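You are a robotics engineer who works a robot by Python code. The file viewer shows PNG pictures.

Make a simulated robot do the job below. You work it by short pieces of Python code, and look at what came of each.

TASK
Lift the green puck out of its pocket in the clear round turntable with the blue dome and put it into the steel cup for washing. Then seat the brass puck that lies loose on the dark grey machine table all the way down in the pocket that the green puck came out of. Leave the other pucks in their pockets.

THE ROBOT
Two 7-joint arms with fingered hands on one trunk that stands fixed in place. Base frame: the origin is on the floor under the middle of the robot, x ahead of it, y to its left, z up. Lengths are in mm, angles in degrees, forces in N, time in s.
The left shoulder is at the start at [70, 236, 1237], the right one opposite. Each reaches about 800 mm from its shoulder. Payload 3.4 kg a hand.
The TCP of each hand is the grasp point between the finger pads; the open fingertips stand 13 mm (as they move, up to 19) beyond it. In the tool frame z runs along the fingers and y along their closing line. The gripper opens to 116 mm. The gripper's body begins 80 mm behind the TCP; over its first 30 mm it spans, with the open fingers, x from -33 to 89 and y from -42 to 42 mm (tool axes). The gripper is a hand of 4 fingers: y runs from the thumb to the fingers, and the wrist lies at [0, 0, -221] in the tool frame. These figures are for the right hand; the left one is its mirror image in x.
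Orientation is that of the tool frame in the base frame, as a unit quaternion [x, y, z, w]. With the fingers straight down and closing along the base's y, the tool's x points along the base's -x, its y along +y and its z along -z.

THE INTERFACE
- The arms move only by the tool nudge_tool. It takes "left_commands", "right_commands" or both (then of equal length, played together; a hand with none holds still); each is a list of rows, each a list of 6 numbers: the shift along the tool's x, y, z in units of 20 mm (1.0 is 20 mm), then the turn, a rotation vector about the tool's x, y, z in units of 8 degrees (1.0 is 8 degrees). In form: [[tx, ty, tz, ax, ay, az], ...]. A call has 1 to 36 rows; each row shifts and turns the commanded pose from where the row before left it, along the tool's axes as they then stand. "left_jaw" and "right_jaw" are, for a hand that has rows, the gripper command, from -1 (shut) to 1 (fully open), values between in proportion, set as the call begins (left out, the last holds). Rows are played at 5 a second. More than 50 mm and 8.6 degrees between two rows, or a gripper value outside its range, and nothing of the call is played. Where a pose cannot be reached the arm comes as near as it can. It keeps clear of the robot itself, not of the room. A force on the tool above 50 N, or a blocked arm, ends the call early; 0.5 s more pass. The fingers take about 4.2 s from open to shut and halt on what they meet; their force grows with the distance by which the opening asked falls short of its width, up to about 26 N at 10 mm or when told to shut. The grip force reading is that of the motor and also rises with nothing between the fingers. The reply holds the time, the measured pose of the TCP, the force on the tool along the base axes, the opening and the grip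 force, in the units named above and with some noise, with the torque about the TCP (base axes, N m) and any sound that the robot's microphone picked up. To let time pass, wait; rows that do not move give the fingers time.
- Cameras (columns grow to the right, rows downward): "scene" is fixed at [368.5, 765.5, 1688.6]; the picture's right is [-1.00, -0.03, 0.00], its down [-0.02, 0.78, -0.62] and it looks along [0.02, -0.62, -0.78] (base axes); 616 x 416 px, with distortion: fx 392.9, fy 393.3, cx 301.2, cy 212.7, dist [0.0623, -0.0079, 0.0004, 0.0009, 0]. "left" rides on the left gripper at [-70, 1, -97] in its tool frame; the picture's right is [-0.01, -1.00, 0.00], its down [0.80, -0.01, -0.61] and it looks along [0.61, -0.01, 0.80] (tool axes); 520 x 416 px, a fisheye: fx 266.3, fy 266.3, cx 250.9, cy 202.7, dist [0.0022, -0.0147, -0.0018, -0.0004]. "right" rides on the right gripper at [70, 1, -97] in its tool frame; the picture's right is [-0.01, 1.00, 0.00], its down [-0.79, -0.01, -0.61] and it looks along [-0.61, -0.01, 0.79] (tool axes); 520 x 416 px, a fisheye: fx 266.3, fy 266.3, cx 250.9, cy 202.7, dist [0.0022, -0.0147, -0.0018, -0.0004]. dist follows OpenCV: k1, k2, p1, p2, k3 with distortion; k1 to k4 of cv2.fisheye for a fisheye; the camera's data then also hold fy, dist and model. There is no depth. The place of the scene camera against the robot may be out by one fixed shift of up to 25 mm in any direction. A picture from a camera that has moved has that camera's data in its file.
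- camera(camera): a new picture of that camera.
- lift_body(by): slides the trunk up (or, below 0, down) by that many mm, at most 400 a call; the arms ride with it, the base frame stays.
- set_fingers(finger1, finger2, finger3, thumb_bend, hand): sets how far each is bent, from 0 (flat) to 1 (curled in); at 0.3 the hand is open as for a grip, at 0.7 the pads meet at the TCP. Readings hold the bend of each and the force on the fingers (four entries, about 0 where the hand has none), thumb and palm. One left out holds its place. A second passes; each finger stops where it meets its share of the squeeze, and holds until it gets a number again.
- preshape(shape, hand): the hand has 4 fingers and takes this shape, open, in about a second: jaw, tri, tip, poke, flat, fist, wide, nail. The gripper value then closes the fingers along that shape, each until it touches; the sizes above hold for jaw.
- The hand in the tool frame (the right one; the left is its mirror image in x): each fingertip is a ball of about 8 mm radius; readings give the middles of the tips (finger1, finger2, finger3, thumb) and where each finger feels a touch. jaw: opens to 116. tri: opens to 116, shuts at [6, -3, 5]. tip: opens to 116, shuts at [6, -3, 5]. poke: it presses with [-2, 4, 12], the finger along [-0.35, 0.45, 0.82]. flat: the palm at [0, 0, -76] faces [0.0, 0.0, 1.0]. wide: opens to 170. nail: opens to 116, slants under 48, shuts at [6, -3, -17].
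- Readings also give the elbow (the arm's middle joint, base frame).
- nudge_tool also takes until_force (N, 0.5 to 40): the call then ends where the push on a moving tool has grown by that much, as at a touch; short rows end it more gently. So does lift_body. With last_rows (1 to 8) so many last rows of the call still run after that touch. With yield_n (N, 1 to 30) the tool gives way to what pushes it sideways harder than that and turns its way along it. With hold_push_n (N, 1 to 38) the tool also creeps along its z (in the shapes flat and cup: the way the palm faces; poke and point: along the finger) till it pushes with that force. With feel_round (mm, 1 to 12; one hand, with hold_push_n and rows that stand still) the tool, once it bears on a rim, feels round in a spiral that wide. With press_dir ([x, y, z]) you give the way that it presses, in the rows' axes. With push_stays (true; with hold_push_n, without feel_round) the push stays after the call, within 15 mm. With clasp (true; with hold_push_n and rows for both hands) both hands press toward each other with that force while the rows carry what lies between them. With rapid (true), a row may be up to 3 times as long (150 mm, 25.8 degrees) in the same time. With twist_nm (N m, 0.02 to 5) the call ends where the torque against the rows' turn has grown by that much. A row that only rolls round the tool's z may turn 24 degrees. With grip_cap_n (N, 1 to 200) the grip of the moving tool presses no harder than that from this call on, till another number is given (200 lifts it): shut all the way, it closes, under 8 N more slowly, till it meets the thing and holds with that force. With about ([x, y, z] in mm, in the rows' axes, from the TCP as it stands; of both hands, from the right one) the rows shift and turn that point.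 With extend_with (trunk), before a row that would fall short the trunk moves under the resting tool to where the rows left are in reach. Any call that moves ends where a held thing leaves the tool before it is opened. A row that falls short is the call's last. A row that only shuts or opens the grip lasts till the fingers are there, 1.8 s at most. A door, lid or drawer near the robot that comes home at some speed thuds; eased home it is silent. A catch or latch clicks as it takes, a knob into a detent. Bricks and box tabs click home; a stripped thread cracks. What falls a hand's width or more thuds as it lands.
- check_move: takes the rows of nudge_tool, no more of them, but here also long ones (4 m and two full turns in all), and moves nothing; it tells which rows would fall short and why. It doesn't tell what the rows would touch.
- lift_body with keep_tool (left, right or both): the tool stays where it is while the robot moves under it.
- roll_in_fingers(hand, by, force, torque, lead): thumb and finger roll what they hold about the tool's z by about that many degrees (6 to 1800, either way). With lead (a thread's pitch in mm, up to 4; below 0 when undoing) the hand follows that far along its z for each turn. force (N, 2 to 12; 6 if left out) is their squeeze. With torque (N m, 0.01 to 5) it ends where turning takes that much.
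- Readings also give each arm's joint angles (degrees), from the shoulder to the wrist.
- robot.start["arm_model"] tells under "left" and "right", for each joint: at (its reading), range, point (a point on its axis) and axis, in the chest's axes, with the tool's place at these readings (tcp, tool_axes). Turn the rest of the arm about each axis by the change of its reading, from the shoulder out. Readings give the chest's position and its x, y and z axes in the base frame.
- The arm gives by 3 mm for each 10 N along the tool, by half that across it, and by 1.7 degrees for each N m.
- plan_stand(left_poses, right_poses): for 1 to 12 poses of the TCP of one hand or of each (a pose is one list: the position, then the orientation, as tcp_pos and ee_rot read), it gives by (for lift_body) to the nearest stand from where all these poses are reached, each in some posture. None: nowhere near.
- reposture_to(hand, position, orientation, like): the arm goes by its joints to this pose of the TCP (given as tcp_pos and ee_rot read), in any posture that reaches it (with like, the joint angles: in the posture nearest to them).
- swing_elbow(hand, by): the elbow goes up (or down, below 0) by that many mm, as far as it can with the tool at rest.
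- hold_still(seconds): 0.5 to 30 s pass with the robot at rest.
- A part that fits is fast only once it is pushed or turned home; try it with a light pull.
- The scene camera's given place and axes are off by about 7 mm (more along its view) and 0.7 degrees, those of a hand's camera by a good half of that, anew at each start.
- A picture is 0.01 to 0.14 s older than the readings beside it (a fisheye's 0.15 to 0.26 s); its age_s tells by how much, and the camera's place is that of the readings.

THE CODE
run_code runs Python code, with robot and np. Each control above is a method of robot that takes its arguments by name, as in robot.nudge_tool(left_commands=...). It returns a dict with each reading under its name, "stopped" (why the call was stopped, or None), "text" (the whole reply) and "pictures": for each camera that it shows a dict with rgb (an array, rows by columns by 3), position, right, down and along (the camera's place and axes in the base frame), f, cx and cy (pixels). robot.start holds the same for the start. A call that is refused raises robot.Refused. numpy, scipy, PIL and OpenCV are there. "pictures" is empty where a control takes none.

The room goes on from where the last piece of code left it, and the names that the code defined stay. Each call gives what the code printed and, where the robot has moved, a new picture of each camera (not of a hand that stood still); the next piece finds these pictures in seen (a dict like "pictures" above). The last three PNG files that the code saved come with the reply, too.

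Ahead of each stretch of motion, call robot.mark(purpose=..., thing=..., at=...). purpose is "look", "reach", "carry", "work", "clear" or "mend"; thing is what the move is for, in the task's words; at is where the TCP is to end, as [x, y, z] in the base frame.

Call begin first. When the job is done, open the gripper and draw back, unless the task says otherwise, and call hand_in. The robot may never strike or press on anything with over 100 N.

Request:
begin()

```text
The code runs in /workdir/runs/start0.
clock: 0.0
left_tcp_pos: [319.6, 344.9, 1170.0]
left_ee_rot: [0.0, 1.0, 0.0, 0.0]
left_force: [-0.3, 0.2, 1.4]
left_wrist_torque: [0.01, 0.0, 0.02]
left_width: 116.0
left_gripper_force: 0.1
left_shape: jaw
left_bend: [0.3, 0.3, 0.3, 0.3]
left_finger forces: [0.0, 0.0, 0.1, 0.0, 0.0, 0.1]
left_fingertips: [[-18.4, 66.1, 5.1], [19.2, 66.0, 4.8], [19.4, -65.6, 5.0], [-19.3, -66.1, 5.1]]
left_joint angles: [17.1, 95.6, 13.2, 126.9, -66.4, 110.2, -49.0]
left_elbow: [86.0, 509.1, 1277.7]
right_tcp_pos: [456.4, 28.0, 1280.3]
right_ee_rot: [0.0, 1.0, -0.001, 0.001]
right_force: [-0.1, 0.4, 0.1]
right_wrist_torque: [-0.02, -0.02, 0.02]
right_width: 116.1
right_gripper_force: 0.1
right_shape: jaw
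right_bend: [0.3, 0.3, 0.3, 0.3]
right_finger forces: [0.0, 0.1, 0.1, 0.0, 0.1, 0.0]
right_fingertips: [[18.7, 66.2, 5.1], [-17.7, 66.2, 4.5], [-18.3, -65.2, 5.0], [19.2, -66.3, 4.8]]
right_joint angles: [116.4, -0.2, -75.5, 57.3, 106.1, -115.2, -25.4]
right_elbow: [312.5, -209.3, 1363.7]
trunk travel left (down, up): [-744.0, 196.0]
chest position: [2.4, 2.1, 1236.3]
chest axes: [[1.0, 0.0004, -0.0022], [-0.0004, 1.0, -0.0016], [0.0022, 0.0016, 1.0]]
at 0 s; pictures: scene, right, left
```

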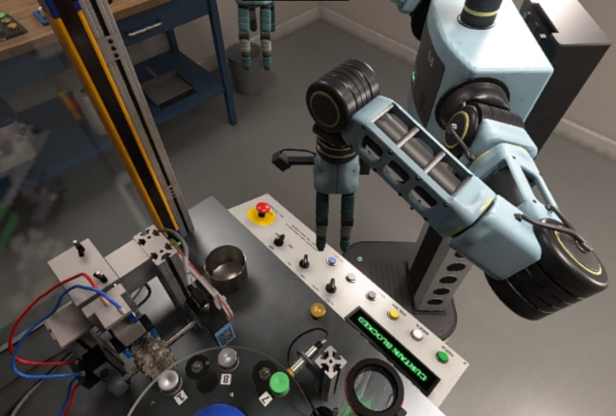

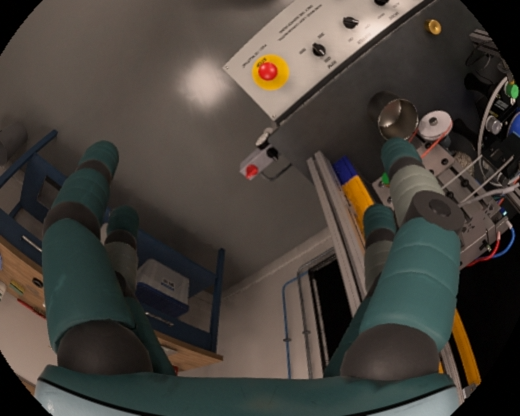

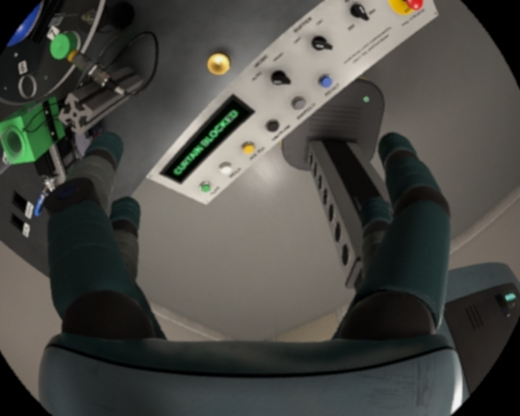

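```python
from PIL import Image
import cv2
S=robot.start
print(S.keys())
P=S['pictures']
for k,p in P.items():
    print(k,{a:(b if a!='rgb' else b.shape) for a,b in p.items()})
def crop(p,box,scale,name):
    im=Image.fromarray(p['rgb']).crop(box)
    im=im.resize((int(im.width*scale),int(im.height*scale)),Image.BICUBIC)
    im.save(name)
crop(P['scene'],(100,200,460,416),4,'a.png')
crop(P['left'],(0,0,260,220),5,'b.png')
crop(P['right'],(340,0,520,220),5,'c.png')
print(S['arm_model'])
```

```text
dict_keys(['stopped', 'text', 'clock', 'left_tcp_pos', 'left_ee_rot', 'left_force', 'left_wrist_torque', 'left_width', 'left_gripper_force', 'left_shape', 'left_bend', 'left_finger forces', 'left_fingertips', 'left_joint angles', 'left_elbow', 'right_tcp_pos', 'right_ee_rot', 'right_force', 'right_wrist_torque', 'right_width', 'right_gripper_force', 'right_shape', 'right_bend', 'right_finger forces', 'right_fingertips', 'right_joint angles', 'right_elbow', 'trunk travel left (down, up)', 'chest position', 'chest axes', 'pictures', 'arm_model'])
scene {'position': array([ 368.5,  765.5, 1688.6]), 'right': array([-0.9996, -0.0271,  0.    ]), 'down': array([-0.0212,  0.7814, -0.6237]), 'along': array([ 0.0169, -0.6234, -0.7817]), 'f': 392.9, 'cx': 301.2, 'cy': 212.7, 'fy': 393.3, 'dist': array([ 0.0623, -0.0079,  0.0004,  0.0009,  0.    ]), 'model': 'radial', 'age_s': 0.074, 'rgb': (416, 616, 3)}
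right {'position': array([ 387.5,   29.1, 1377.4]), 'right': array([ 0.0106,  1.    , -0.0011]), 'down': array([ 0.7945, -0.0078,  0.6072]), 'along': array([ 0.6072, -0.0073, -0.7945]), 'f': 266.3, 'cx': 250.9, 'cy': 202.7, 'fy': 266.3, 'dist': array([ 0.0022, -0.0147, -0.0018, -0.0004]), 'model': 'fisheye', 'age_s': 0.194, 'rgb': (416, 520, 3)}
left {'position': array([ 388.5,  346.3, 1267.2]), 'right': array([ 8.6e-03, -1.0e+00,  8.0e-04]), 'down': array([-0.7935, -0.0064,  0.6085]), 'along': array([-0.6085, -0.0059, -0.7935]), 'f': 266.3, 'cx': 250.9, 'cy': 202.7, 'fy': 266.3, 'dist': array([ 0.0022, -0.0147, -0.0018, -0.0004]), 'model': 'fisheye', 'age_s': 0.208, 'rgb': (416, 520, 3)}
{'left': {'at': [17.11, 95.56, 13.16, 126.95, -66.43, 110.24, -48.97], 'range': [[-66.0, 170.0], [-23.0, 147.0], [-147.0, 147.0], [2.0, 144.0], [-164.0, 164.0], [-115.0, 115.0], [-172.0, 172.0]], 'point': [[67.2, 167.2, 0.5], [67.2, 234.1, 0.6], [64.9, 315.8, 8.3], [84.1, 505.6, 40.8], [167.0, 468.2, 85.4], [312.9, 341.0, 157.0], [313.1, 341.1, 102.0]], 'axis': [[0.0, -1.0, -0.0016], [0.9551, -0.0005, 0.2964], [0.0287, -0.9952, -0.094], [0.5046, 0.0956, -0.858], [-0.7068, 0.6164, -0.347], [0.6561, 0.7546, 0.0041], [-0.0036, -0.0023, 1.0]], 'slides': [False, False, False, False, False, False, False], 'tcp': [313.6, 341.5, -64.4], 'tool_axes': [[-1.0, -0.0004, -0.0036], [-0.0004, 1.0, 0.0023], [0.0036, 0.0023, -1.0]]}, 'right': {'at': [116.38, -0.22, -75.51, 57.33, 106.08, -115.18, -25.43], 'range': [[-66.0, 170.0], [-23.0, 147.0], [-147.0, 147.0], [2.0, 144.0], [-164.0, 164.0], [-115.0, 115.0], [-172.0, 172.0]], 'point': [[67.2, -171.2, 0.0], [67.2, -238.1, -0.1], [140.7, -237.8, 36.5], [308.7, -209.4, 128.3], [369.6, -145.1, 177.3], [449.3, 23.4, 265.9], [449.6, 23.5, 210.9]], 'axis': [[0.0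, -1.0, -0.0016], [0.4463, 0.0014, -0.8949], [0.8949, 0.0031, 0.4463], [-0.4312, -0.2516, 0.8665], [0.3862, 0.8164, 0.4293], [0.903, -0.4297, 0.0048], [0.0062, 0.0017, -1.0]], 'slides': [False, False, False, False, False, False, False], 'tcp': [450.7, 23.8, 44.5], 'tool_axes': [[-1.0, 0.0003, -0.0062], [0.0002, 1.0, 0.0017], [0.0062, 0.0017, -1.0]]}}
at 0 s; pictures: a.png, b.png, c.png
```

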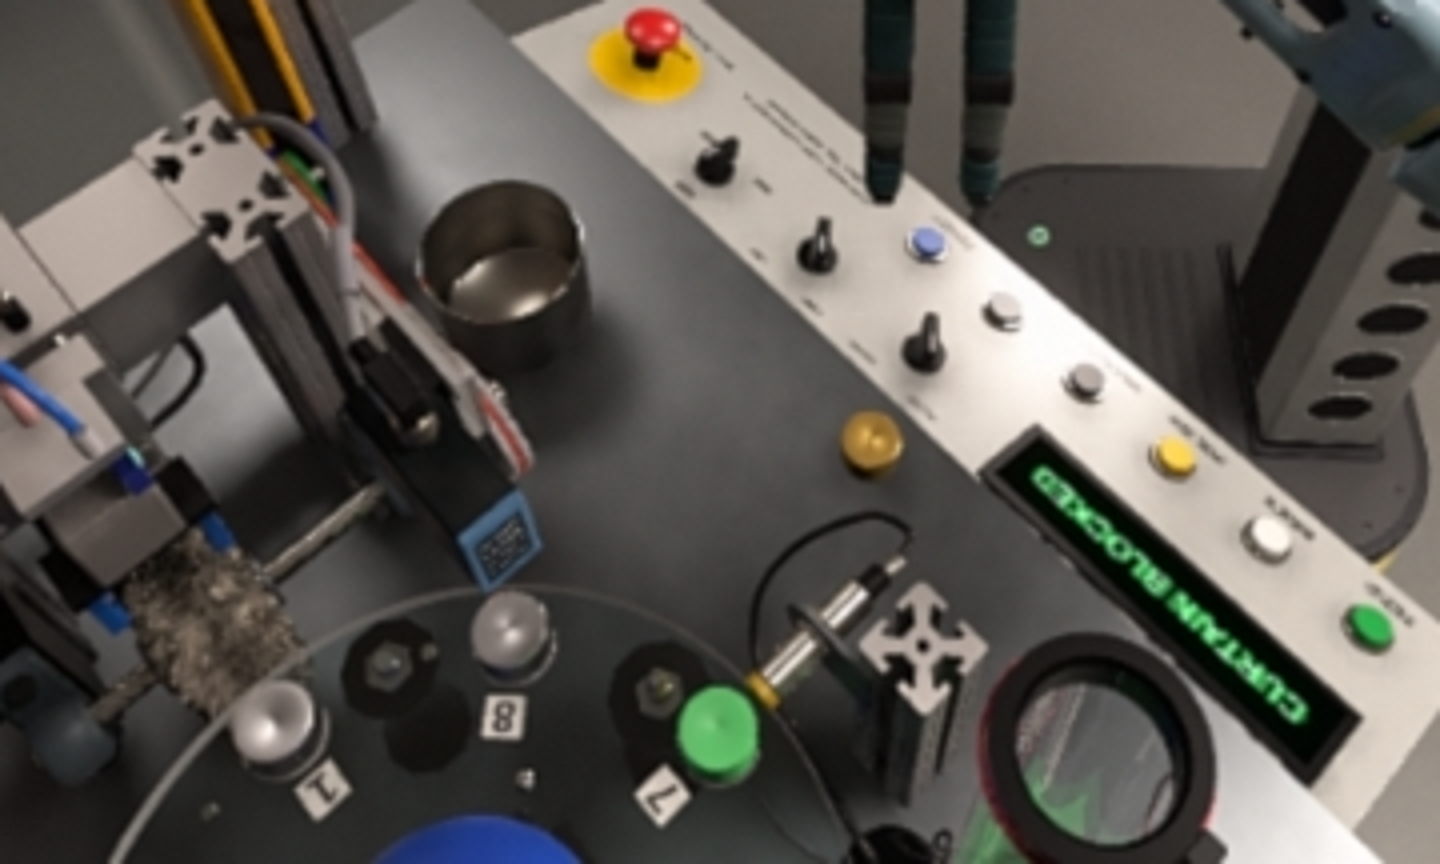

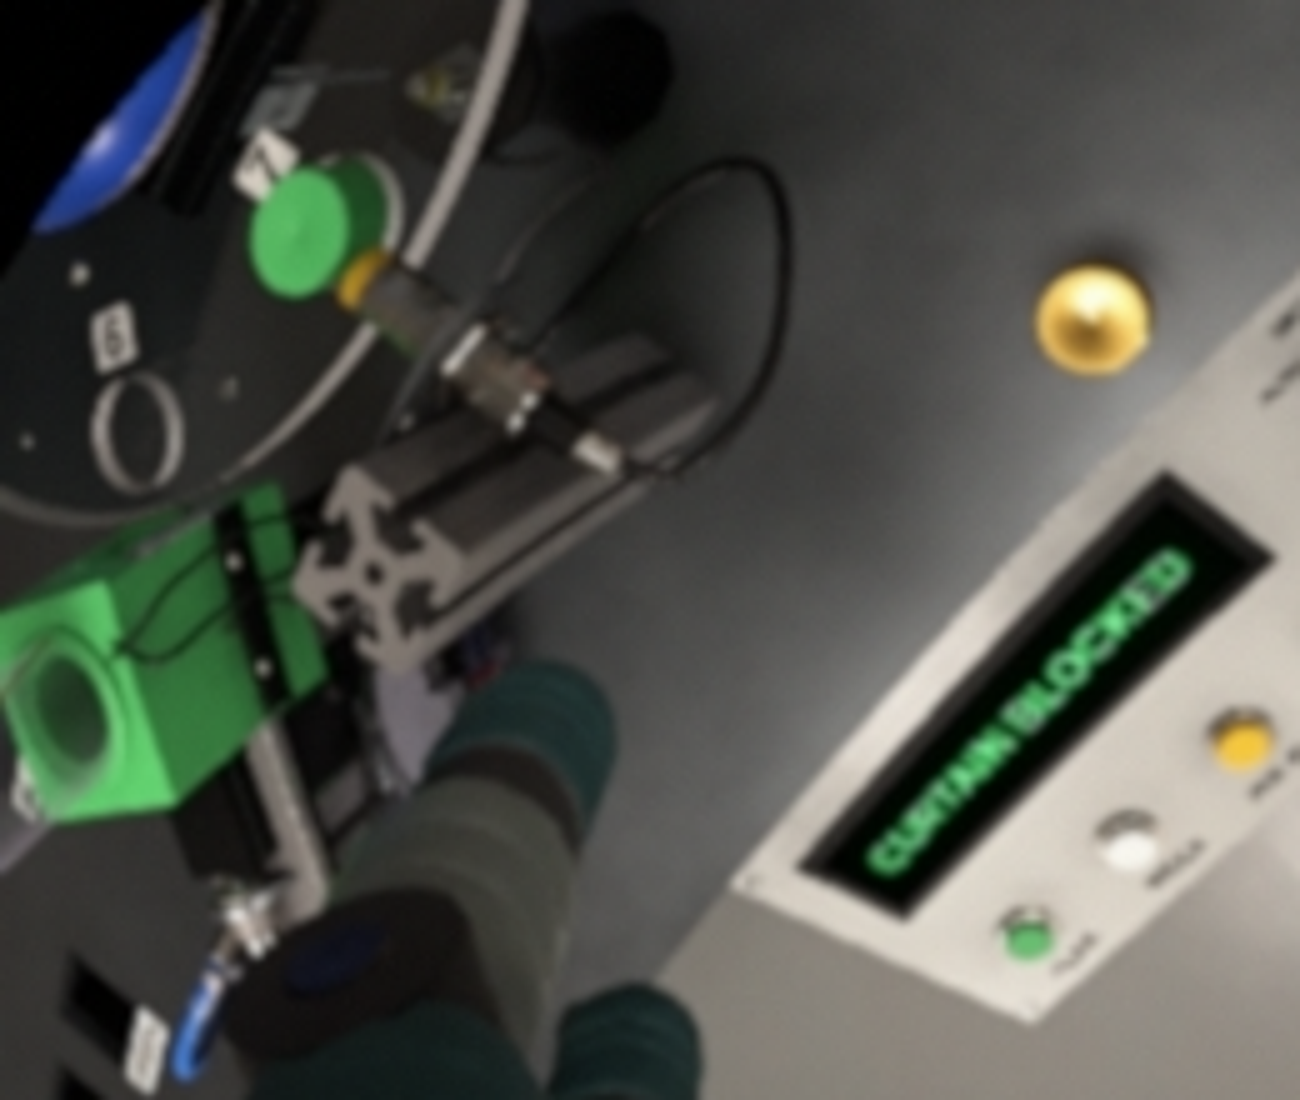

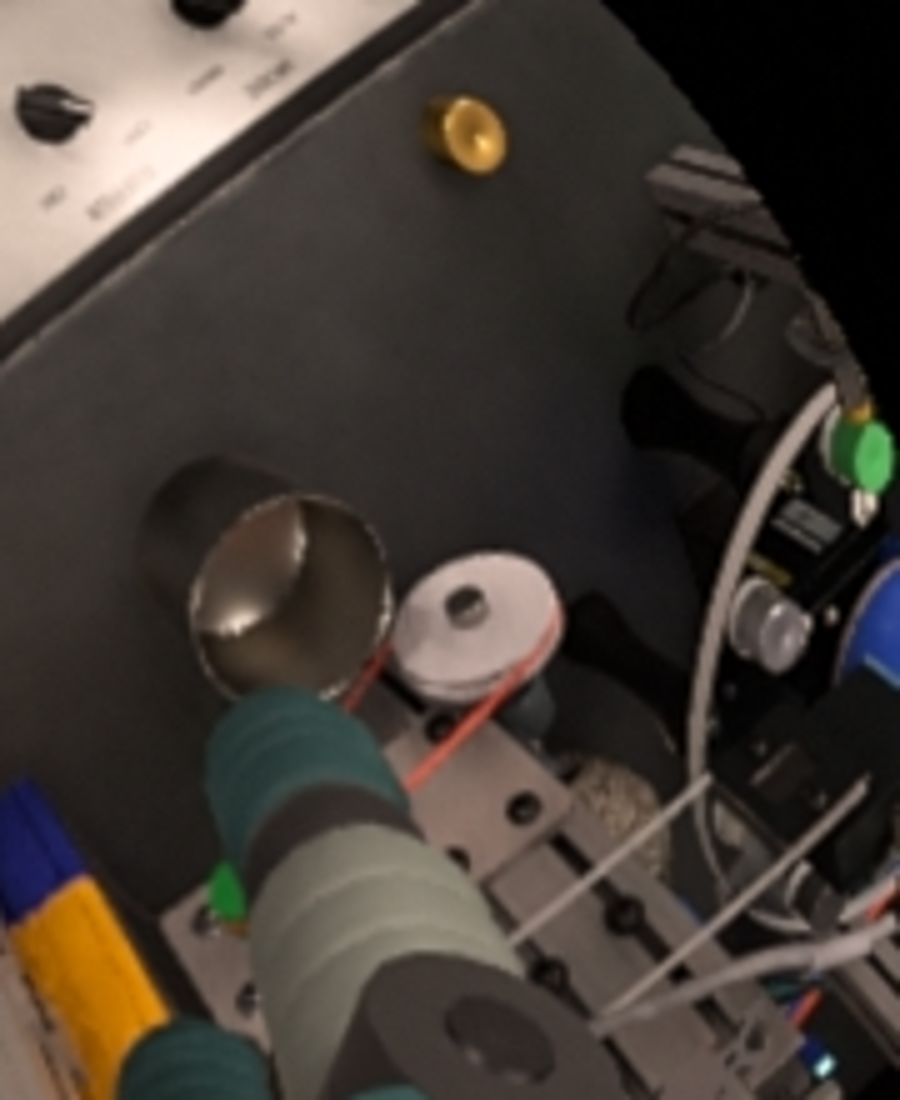

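```python
from scipy.spatial.transform import Rotation as Rot
np.set_printoptions(precision=1,suppress=True)
def Kof(p): return np.array([[p['f'],0,p['cx']],[0,p.get('fy',p['f']),p['cy']],[0,0,1.]])
def ray(p,uv):
    pt=np.array(uv,float).reshape(1,1,2)
    if p['model']=='fisheye': n=cv2.fisheye.undistortPoints(pt,Kof(p),np.array(p['dist'],float))[0,0]
    else: n=cv2.undistortPoints(pt,Kof(p),np.array(p['dist'],float))[0,0]
    d=n[0]*p['right']+n[1]*p['down']+p['along']
    return np.array(p['position'],float),d/np.linalg.norm(d)
def proj(p,X):
    X=np.atleast_2d(np.array(X,float))-p['position']
    C=np.stack([X@p['right'],X@p['down'],X@p['along']],1)
    if p['model']=='fisheye':
        r=np.hypot(C[:,0],C[:,1]);th=np.arctan2(r,C[:,2]);k=p['dist']
        td=th*(1+k[0]*th**2+k[1]*th**4+k[2]*th**6+k[3]*th**8)
        return np.stack([p['cx']+p['f']*td*C[:,0]/r,p['cy']+p['fy']*td*C[:,1]/r],1)
    return cv2.projectPoints(C,np.zeros(3),np.zeros(3),Kof(p),np.array(p['dist'],float))[0][:,0]
def tri(obs):
    A=np.zeros((3,3));b=np.zeros(3);R=[ray(p,uv) for p,uv in obs]
    for o,d in R:
        M=np.eye(3)-np.outer(d,d);A+=M;b+=M@o
    X=np.linalg.solve(A,b)
    return X,np.array([np.linalg.norm(np.cross(X-o,d)) for o,d in R])
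def onz(p,uv,z):
    o,d=ray(p,uv);return o+d*(z-o[2])/d[2]
sc=lambda x,y:(P['scene'],(100+x/4-.5,200+y/4-.5))
lf=lambda x,y:(P['left'],(x/5-.5,y/5-.5))
rt=lambda x,y:(P['right'],(340+x/5-.5,y/5-.5))
pts={'green top':[sc(718,727),lf(298,233),rt(876,455)],
'brass top':[sc(872,438),lf(1090,320),rt(474,135)],
'post top':[sc(922,646),lf(375,572)],
'cup rim':[sc(501,253),rt(291,598)],
'sensor tip':[sc(760,692),lf(358,280),rt(858,414)],
'sensor end':[sc(897,566),lf(610,460)],
'yellow btn':[sc(1176,455),lf(1243,745)],
'green btn':[sc(1373,627),lf(1028,940)],
'disp corner1':[sc(980,470),lf(1165,470)],
'disp corner2':[sc(1040,424),lf(1276,557)],
'disp corner3':[sc(1312,786),lf(797,868)],
'label7':[sc(662,796),lf(266,163),rt(864,508)],
'puck8':[sc(510,628),rt(784,638)],
}
for k,o in pts.items():
    print(k,*tri(o))
    if len(o)==3: print('    s+l',tri(o[:2])[0],' l+r',tri(o[1:])[0],' s+r',tri([o[0],o[2]])[0])
crop(P['scene'],(0,0,616,416),2.5,'a.png')
crop(P['left'],(0,0,520,416),2.5,'b.png')
crop(P['right'],(0,0,520,416),2.5,'c.png')
```

```text
green top [401.7 571.  995.2] [ 9.3  5.1 11.1]
    s+l [407.3 570.7 987.9]  l+r [ 396.3  545.1 1018.4]  s+r [401.  573.5 998.6]
brass top [335.8 392.4 888.5] [ 7.5  3.5 10.8]
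    s+l [341.  392.1 886.3]  l+r [332.1 391.6 889.5]  s+r [334.1 392.9 889.1]
post top [ 323.   543.6 1015.7] [3.5 3.5]
cup rim [541.2 310.3 929.8] [10.5 10.5]
sensor tip [386.2 555.7 991.5] [8.1 4.  8.9]
    s+l [390.4 555.4 985.5]  l+r [ 382.4  538.3 1008.1]  s+r [385.9 557.9 994.1]
sensor end [331.5 496.2 978.1] [3.2 3.2]
yellow btn [154.9 349.7 783.7] [0.5 0.5]
green btn [ 55.7 445.9 777.6] [0.5 0.5]
disp corner1 [276.7 376.6 814.1] [1.1 1.1]
disp corner2 [237.7 337.8 794.7] [0.2 0.2]
disp corner3 [112.3 537.2 804.9] [1.4 1.4]
label7 [425.9 593.8 978.1] [7.7 5.3 8.8]
    s+l [430.5 593.6 970.3]  l+r [ 419.3  564.5 1004.1]  s+r [425.6 596.3 981.9]
puck8 [494.6 536.3 997.8] [8.3 8.3]
at 0 s; pictures: a.png, b.png, c.png
```

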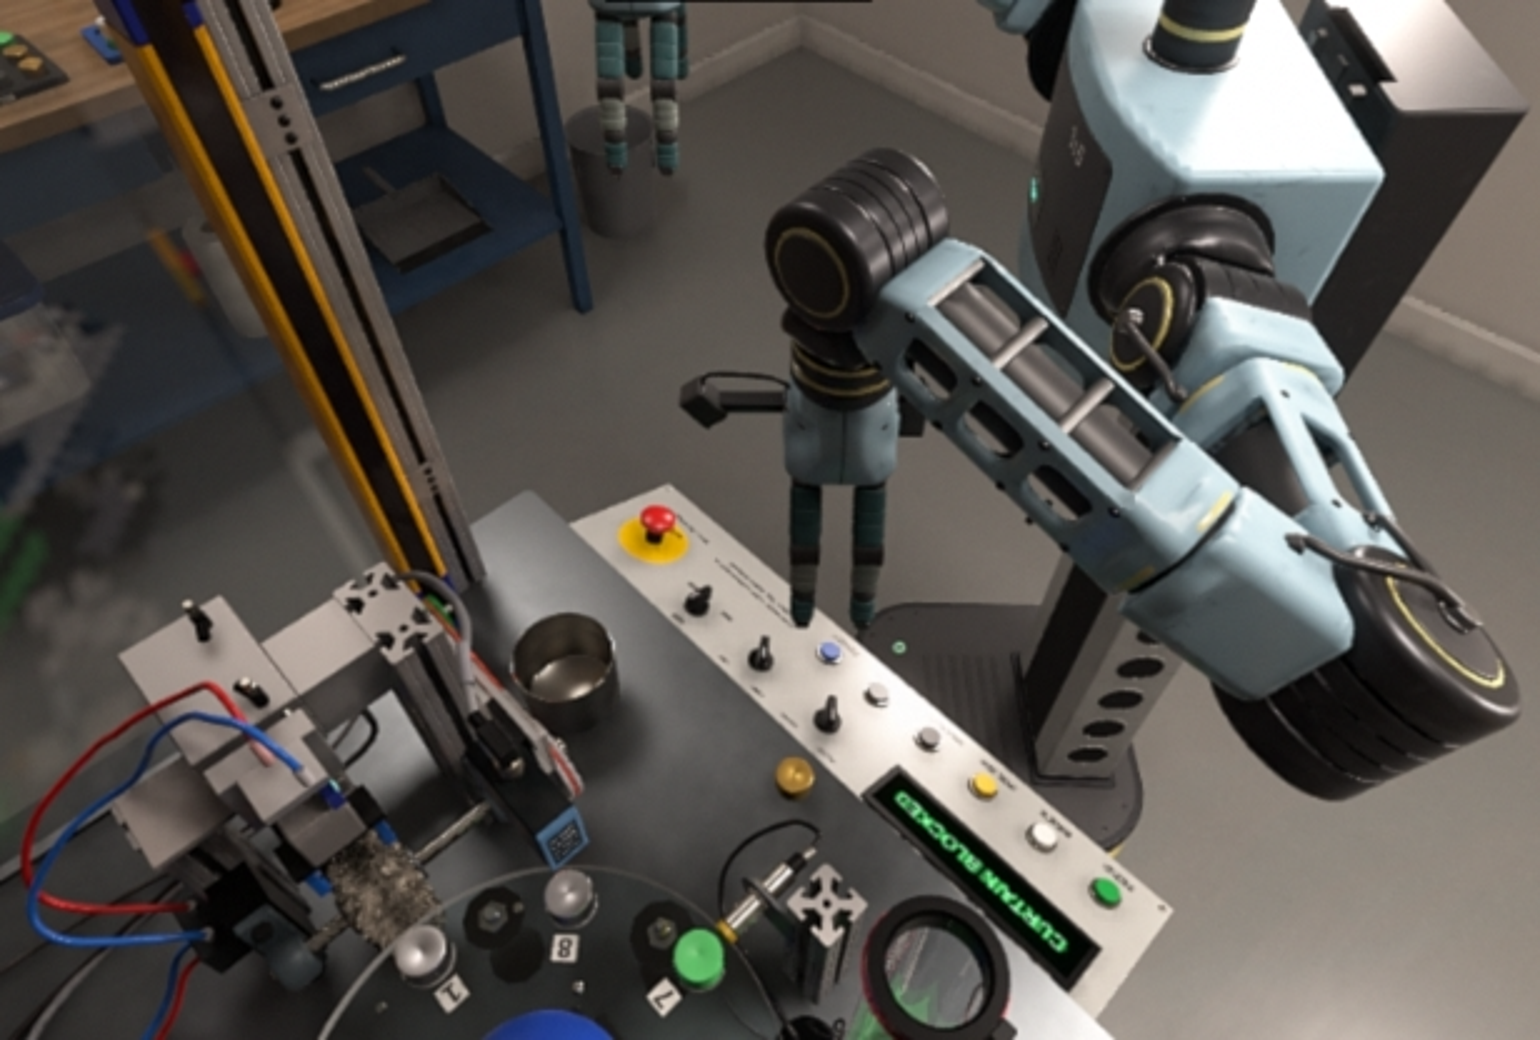

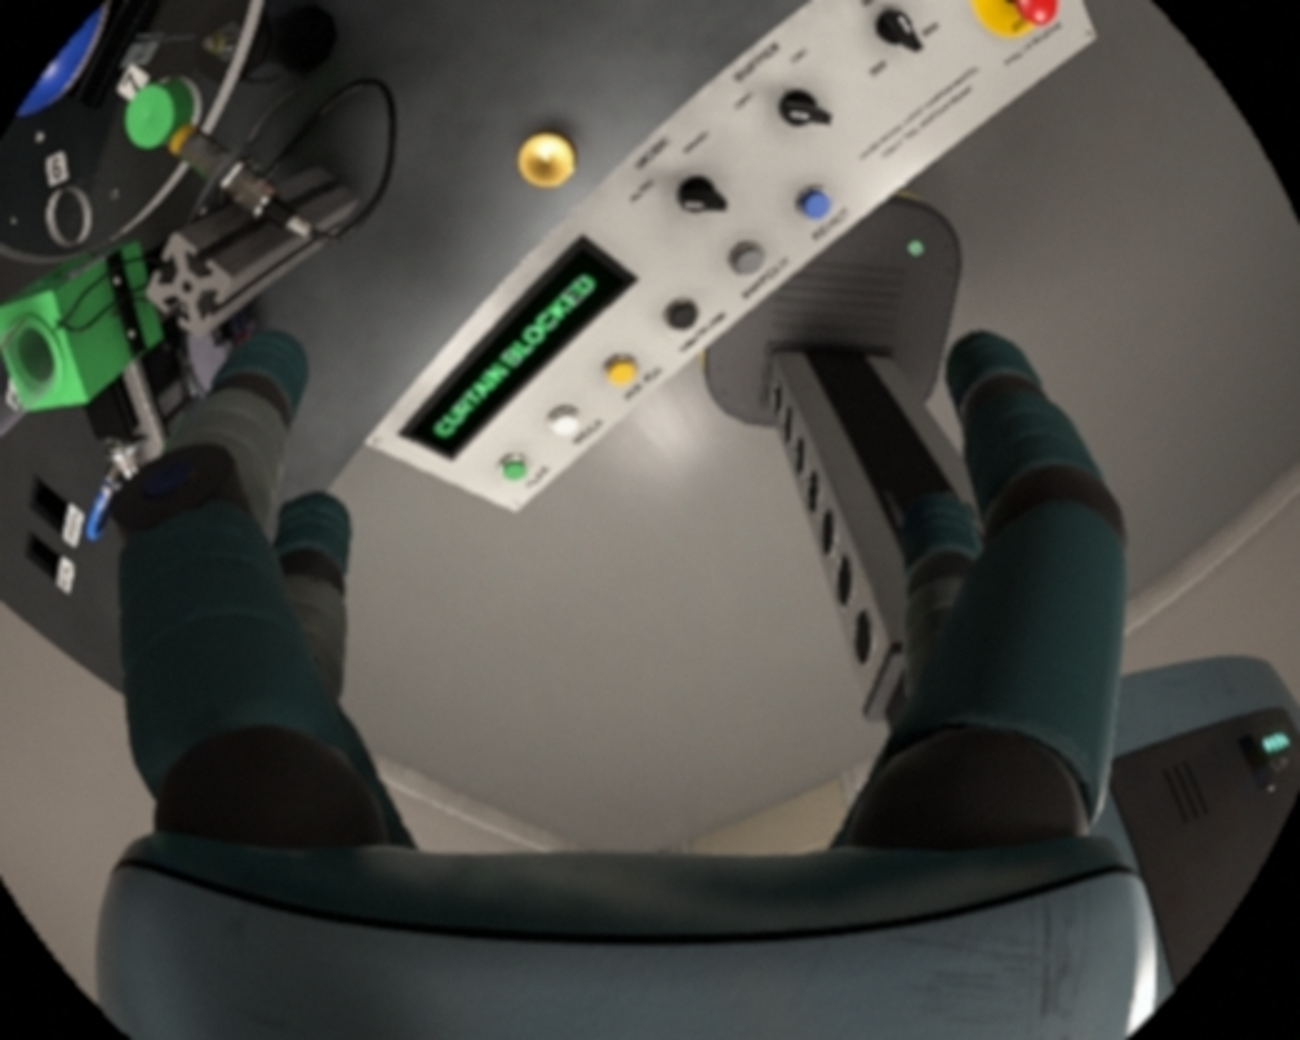

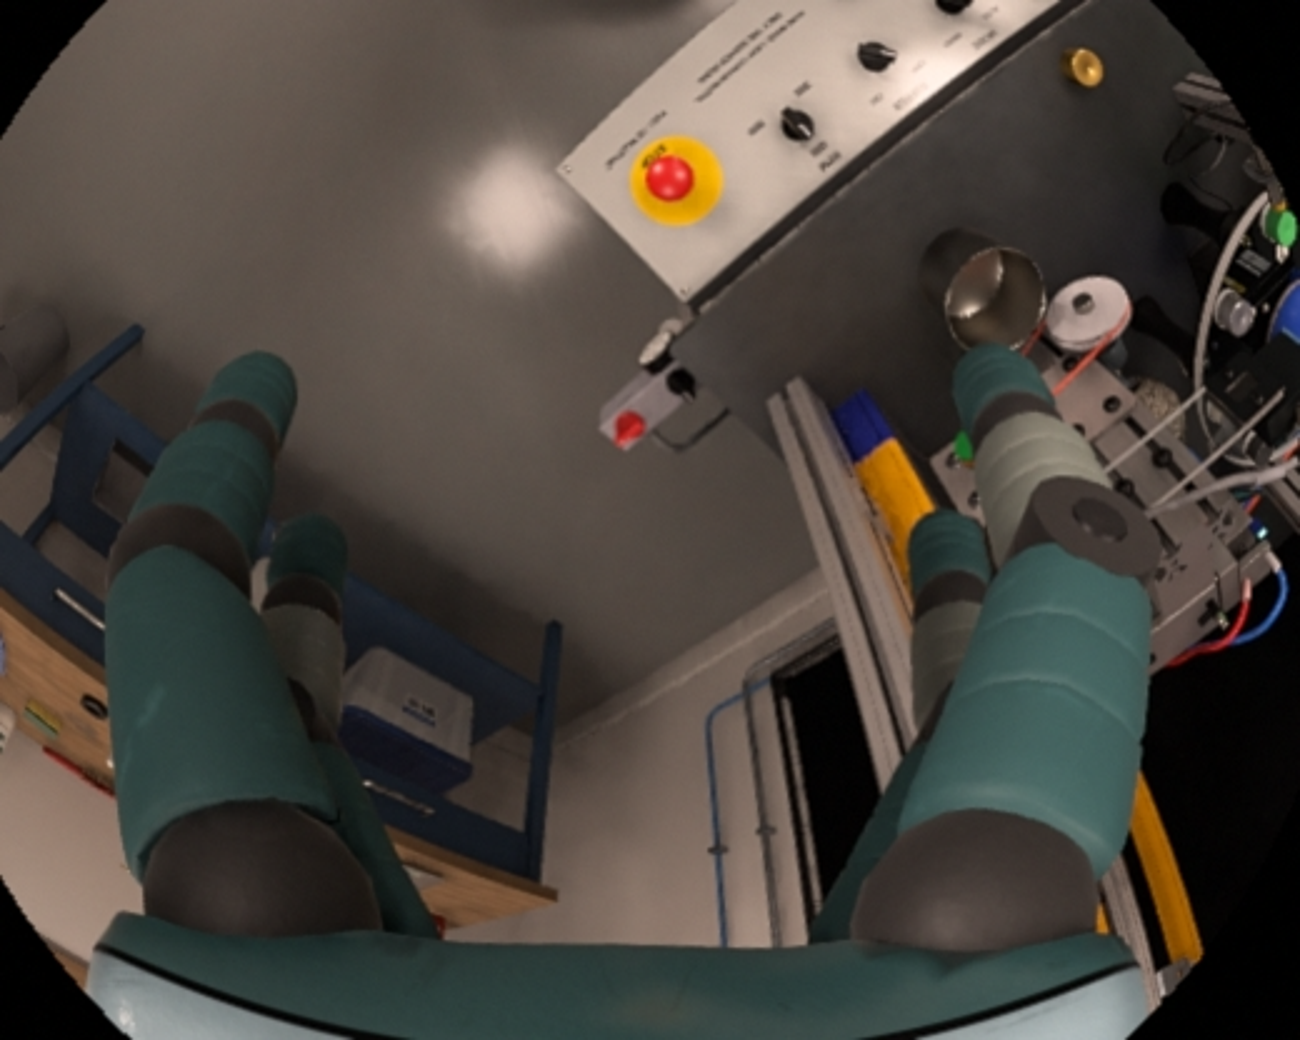

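```python
def pose(r,h): return np.array(r[h+'_tcp_pos'],float),Rot.from_quat(r[h+'_ee_rot'])
for h in ['left','right']:
    p,R=pose(S,h)
    T=p+R.apply(np.array(S[h+'_fingertips']))
    print(h,T,proj(P['scene'],T))
# average several pictures for low noise
def avg(cam,n=6):
    ps=[robot.camera(camera=cam)['pictures'][cam] for i in range(n)]
    q=dict(ps[-1]);q['rgb']=np.mean([x['rgb'] for x in ps],0).round().astype(np.uint8)
    for k in ['position','right','down','along']: q[k]=np.mean([x[k] for x in ps],0)
    return q
from PIL import ImageDraw
def view(p,box,scale,name,pts=None,gam=1.0,grid=10,lines=None):
    a=(255*(p['rgb']/255.)**gam).astype(np.uint8)
    im=Image.fromarray(a).crop(box)
    im=im.resize((int(im.width*scale),int(im.height*scale)),Image.BICUBIC)
    d=ImageDraw.Draw(im)
    f=lambda u,v:((u+.5-box[0])*scale,(v+.5-box[1])*scale)
    if grid:
        for u in range((box[0]//grid+1)*grid,box[2],grid):
            x,_=f(u,0);d.line([x,0,x,8],fill='yellow');d.text((x-8,9),str(u),fill='yellow')
        for v in range((box[1]//grid+1)*grid,box[3],grid):
            _,y=f(0,v);d.line([0,y,8,y],fill='yellow');d.text((10,y-5),str(v),fill='yellow')
    if pts is not None:
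        for u,v in proj(p,pts):
            x,y=f(u,v);d.ellipse([x-2,y-2,x+2,y+2],fill='red')
    if lines:
        for L in lines:
            d.line([f(u,v) for u,v in proj(p,L)],fill='magenta')
    im.save(name)
T=np.vstack([pose(S,h)[0]+pose(S,h)[1].apply(np.array(S[h+'_fingertips'])) for h in ['left','right']])
view(P['scene'],(270,140,390,270),9,'a.png',np.vstack([T,P['left']['position']]))
view(P['scene'],(210,0,300,90),10,'b.png',T)
view(P['scene'],(250,320,420,416),8,'c.png',gam=.6)
```

```text
left [[ 338.   411.  1164.9]
 [ 300.4  410.9 1165.2]
 [ 300.2  279.3 1165. ]
 [ 338.9  278.8 1164.9]] [[326.2 244.1]
 [349.8 244.5]
 [346.3 184. ]
 [324.8 183.4]]
right [[ 437.7   94.2 1275. ]
 [ 474.1   94.2 1275.7]
 [ 474.7  -37.2 1275.5]
 [ 437.2  -38.3 1275.6]] [[274.1  69.7]
 [254.7  69. ]
 [260.6  33.3]
 [278.7  33.3]]
at 0 s; pictures: a.png, b.png, c.png
```

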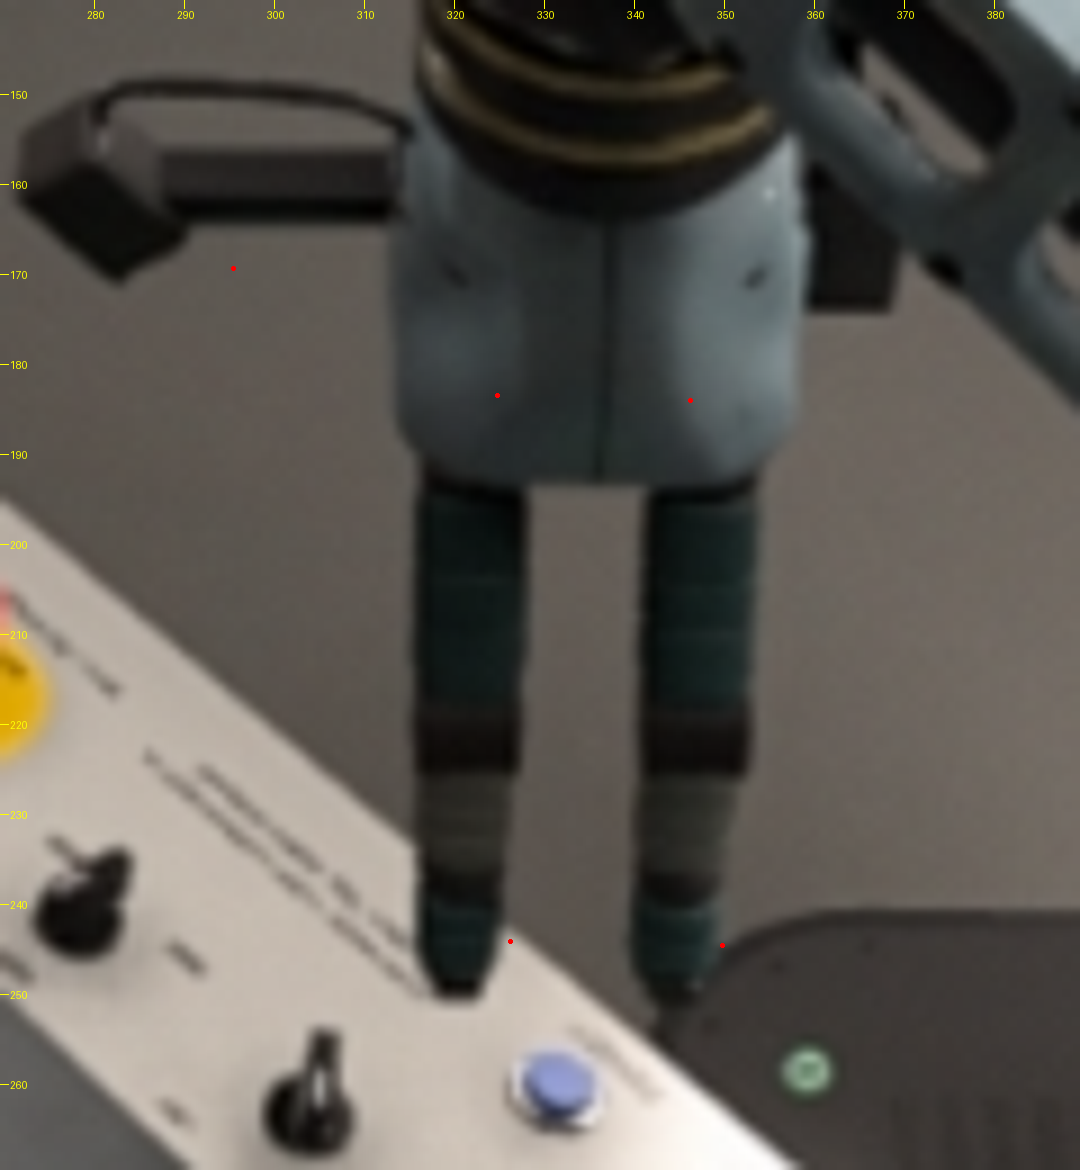

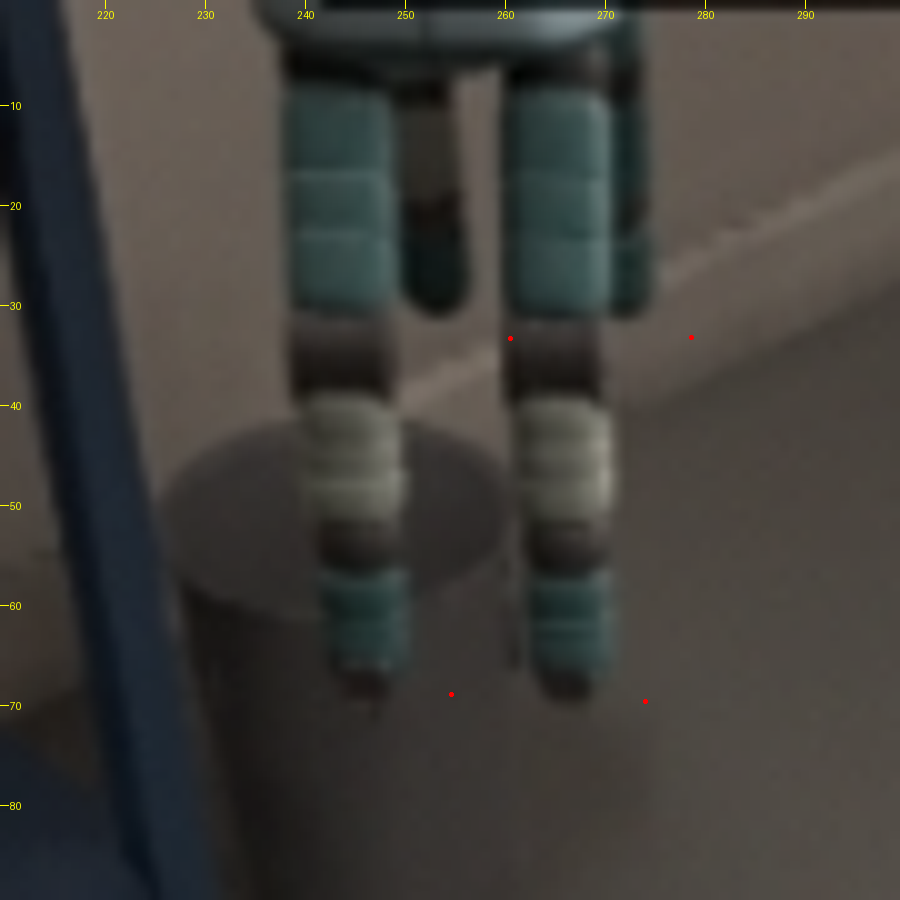

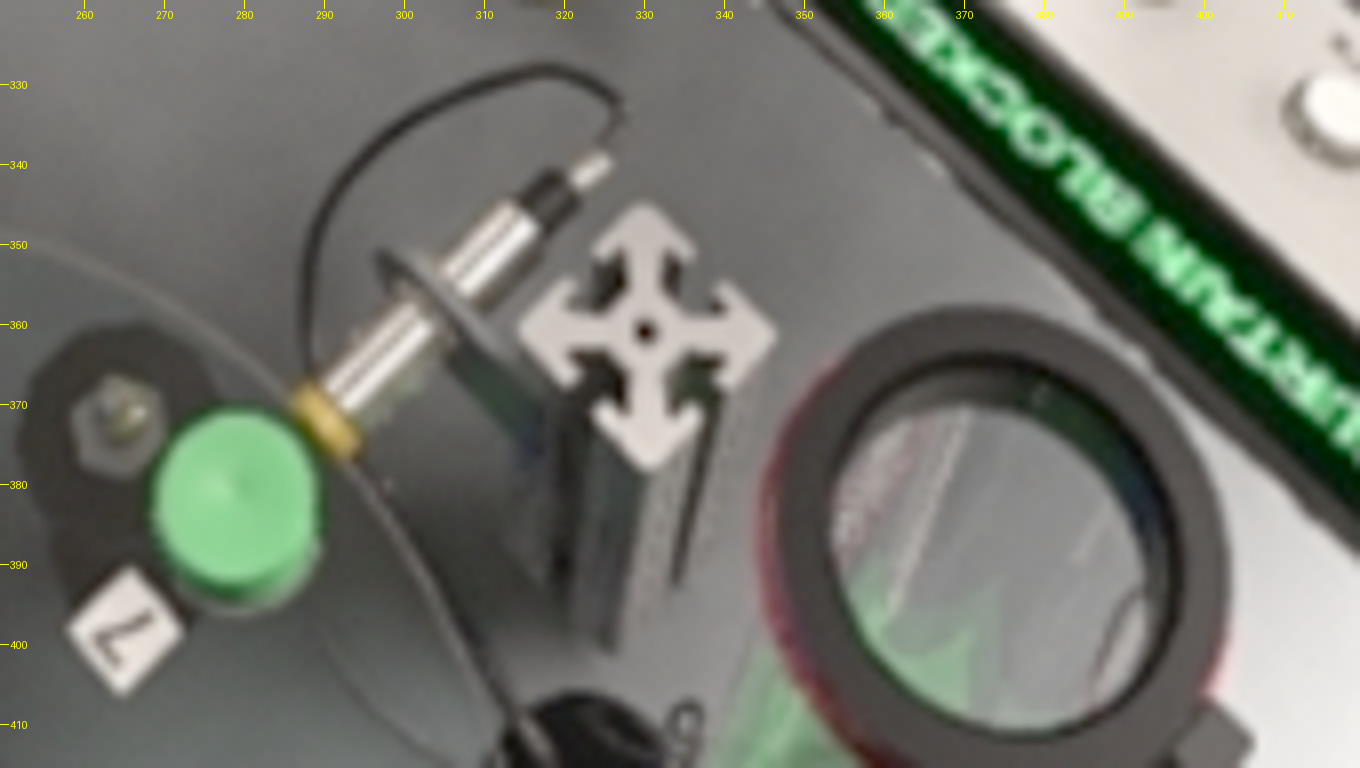

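```python
from scipy.optimize import least_squares
for k in P: P[k]['cam']=k
s25=lambda x,y:(P['scene'],(x/2.5-.5,y/2.5-.5))
l25=lambda x,y:(P['left'],(x/2.5-.5,y/2.5-.5))
r25=lambda x,y:(P['right'],(x/2.5-.5,y/2.5-.5))
pts.update({'panel c1':[s25(670,484),l25(1098,38),r25(556,169)],
'estop':[sc(652,29),r25(669,178)],
'blue btn':[sc(928,241),l25(816,206)],
'base led':[sc(1039,236),l25(915,248)],
'knob1':[sc(716,168),l25(895,26),r25(797,125)],
'knob2':[sc(818,256),l25(798,107),r25(875,57)],
'panel c2':[s25(1173,910),l25(517,513)],
'white btn':[sc(1271,539),lf(1131,850)],
})
known=[(T[0],P['scene'],(320.2,245.0)),(T[1],P['scene'],(344.4,245.6)),(T[4],P['scene'],(266,64.8)),(T[5],P['scene'],(246,64.4)),(T[6],P['scene'],(253.2,27.3)),(T[7],P['scene'],(271.6,27.5))]
CAMS=['scene','left','right']
def corr(p,c):
    B=np.stack([p['right'],p['down'],p['along']],1)
    q=dict(p);q['position']=p['position']+B@c[:3]
    B2=B@Rot.from_rotvec(np.radians(c[3:])).as_matrix()
    q['right'],q['down'],q['along']=B2.T
    return q
def BA(pts,known,verbose=True):
    names=list(pts);X0=np.array([tri(pts[k])[0] for k in names])
    sig=np.array([[13,13,14,.5,.5,.5],[2.5,2.5,3.5,.3,.3,.3],[2.5,2.5,3.5,.3,.3,.3]])
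    def res(x):
        C=x[:18].reshape(3,6);X=x[18:].reshape(-1,3);r=[(C/sig).ravel()]
        for k,Xi in zip(names,X):
            for p,uv in pts[k]: r.append((proj(corr(p,C[CAMS.index(p['cam'])]),Xi)[0]-uv)/.5)
        for Xi,p,uv in known: r.append((proj(corr(p,C[CAMS.index(p['cam'])]),Xi)[0]-uv)/1.0)
        return np.concatenate(r)
    s=least_squares(res,np.r_[np.zeros(18),X0.ravel()],loss='soft_l1')
    C=s.x[:18].reshape(3,6);X=s.x[18:].reshape(-1,3)
    sd=np.sqrt(np.diag(np.linalg.inv(s.jac.T@s.jac)))
    if verbose:
        print(np.round(C,2).tolist());print(np.round(sd[:18],2).tolist())
        for i,(k,Xi) in enumerate(zip(names,X)):
            print(k,Xi,'sd',sd[18+3*i:21+3*i],[round(float(np.linalg.norm(proj(corr(p,C[CAMS.index(p['cam'])]),Xi)[0]-uv)),1) for p,uv in pts[k]])
    return dict(zip(CAMS,C)),dict(zip(names,X))
CC,XX=BA(pts,known)
cp=lambda p:corr(p,CC[p['cam']])
view(P['left'],(0,80,110,240),8,'a.png',gam=.6)
view(P['scene'],(170,200,290,380),7,'b.png',gam=.6)
view(P['right'],(400,90,520,280),7,'c.png',gam=.5)
for z in [1000,1030,1060,1090]: print('green block top',z,onz(cp(P['left']),(13,142),z))
for z in [1150,1200,1250,1300,1350]: print('ring',z,onz(cp(P['scene']),(374.5,387),z),np.linalg.norm(onz(cp(P['scene']),(346,387),z)-onz(cp(P['scene']),(403,387),z)))
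```

```text
[[9.76, -5.88, 18.24, -0.55, 0.13, 0.2], [1.64, 3.98, 1.51, -0.2, -0.32, 0.41], [0.84, 0.6, 8.89, -0.28, -0.11, -0.2]]
[3.24, 4.7, 4.5, 0.4, 0.27, 0.2, 2.34, 2.4, 2.13, 0.28, 0.33, 0.27, 2.53, 2.22, 4.86, 0.34, 0.29, 0.25]
green top [399.9 565.6 993. ] sd [1.8 2.9 4. ] [0.2, 0.1, 0.8]
brass top [333.1 390.3 883.5] sd [2.  3.  4.5] [0.4, 0.6, 0.4]
post top [ 317.2  540.  1020. ] sd [1.7 2.7 3.8] [0.1, 0.1]
cup rim [537.  305.7 927.3] sd [2.4 2.7 3.9] [0.4, 0.4]
sensor tip [383.7 550.9 990.2] sd [1.8 2.8 3.9] [0.0, 0.2, 0.5]
sensor end [325.1 493.7 981.5] sd [1.7 2.7 4. ] [0.1, 0.0]
yellow btn [148.1 350.  784.2] sd [3.2 3.5 6.7] [0.0, 0.0]
green btn [ 52.3 446.5 783. ] sd [3.8 3.8 6.6] [0.1, 0.1]
disp corner1 [269.3 375.8 813.6] sd [2.5 3.3 6. ] [0.4, 0.3]
disp corner2 [230.  337.2 793. ] sd [2.8 3.4 6.7] [0.5, 0.3]
disp corner3 [109.2 535.9 811.2] sd [3.3 4.  6. ] [0.1, 0.1]
label7 [423.3 587.8 976.3] sd [1.9 3.1 4.2] [0.4, 0.3, 0.9]
puck8 [491.5 528.1 994.1] sd [2.1 2.8 4.1] [0.1, 0.2]
panel c1 [481.2 -37.6 767.9] sd [3.  4.8 8.4] [0.4, 0.2, 0.1]
estop [483.5  59.1 819.4] sd [2.7 3.5 6.4] [0.2, 0.2]
blue btn [291.6 208.3 789. ] sd [2.7 4.  8.2] [0.3, 0.2]
base led [ 139.7 -110.9  277.6] sd [ 7.6 14.8 28.8] [0.1, 0.1]
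knob1 [434.2 165.3 804.5] sd [2.4 3.  5.6] [0.3, 0.3, 0.1]
knob2 [364.8 230.1 802.3] sd [2.3 3.  5.4] [0.3, 0.2, 0.1]
panel c2 [ -9.  453.1 764.6] sd [4.6 4.1 7.4] [0.5, 0.6]
white btn [ 99.  398.1 782.7] sd [3.6 3.7 6.8] [0.4, 0.4]
green block top 1000 [ 290.8  696.1 1000. ]
green block top 1030 [ 301.3  656.8 1030. ]
green block top 1060 [ 311.8  617.5 1060. ]
green block top 1090 [ 322.2  578.2 1090. ]
ring 1150 [ 270.8  611.3 1150. ] 71.19781908821231
ring 1200 [ 279.1  624.4 1200. ] 64.45574447308407
ring 1250 [ 287.5  637.4 1250. ] 57.71366985795583
ring 1300 [ 295.9  650.5 1300. ] 50.971595242827526
ring 1350 [ 304.2  663.6 1350. ] 44.22952062769934
at 0 s; pictures: a.png, b.png, c.png
```

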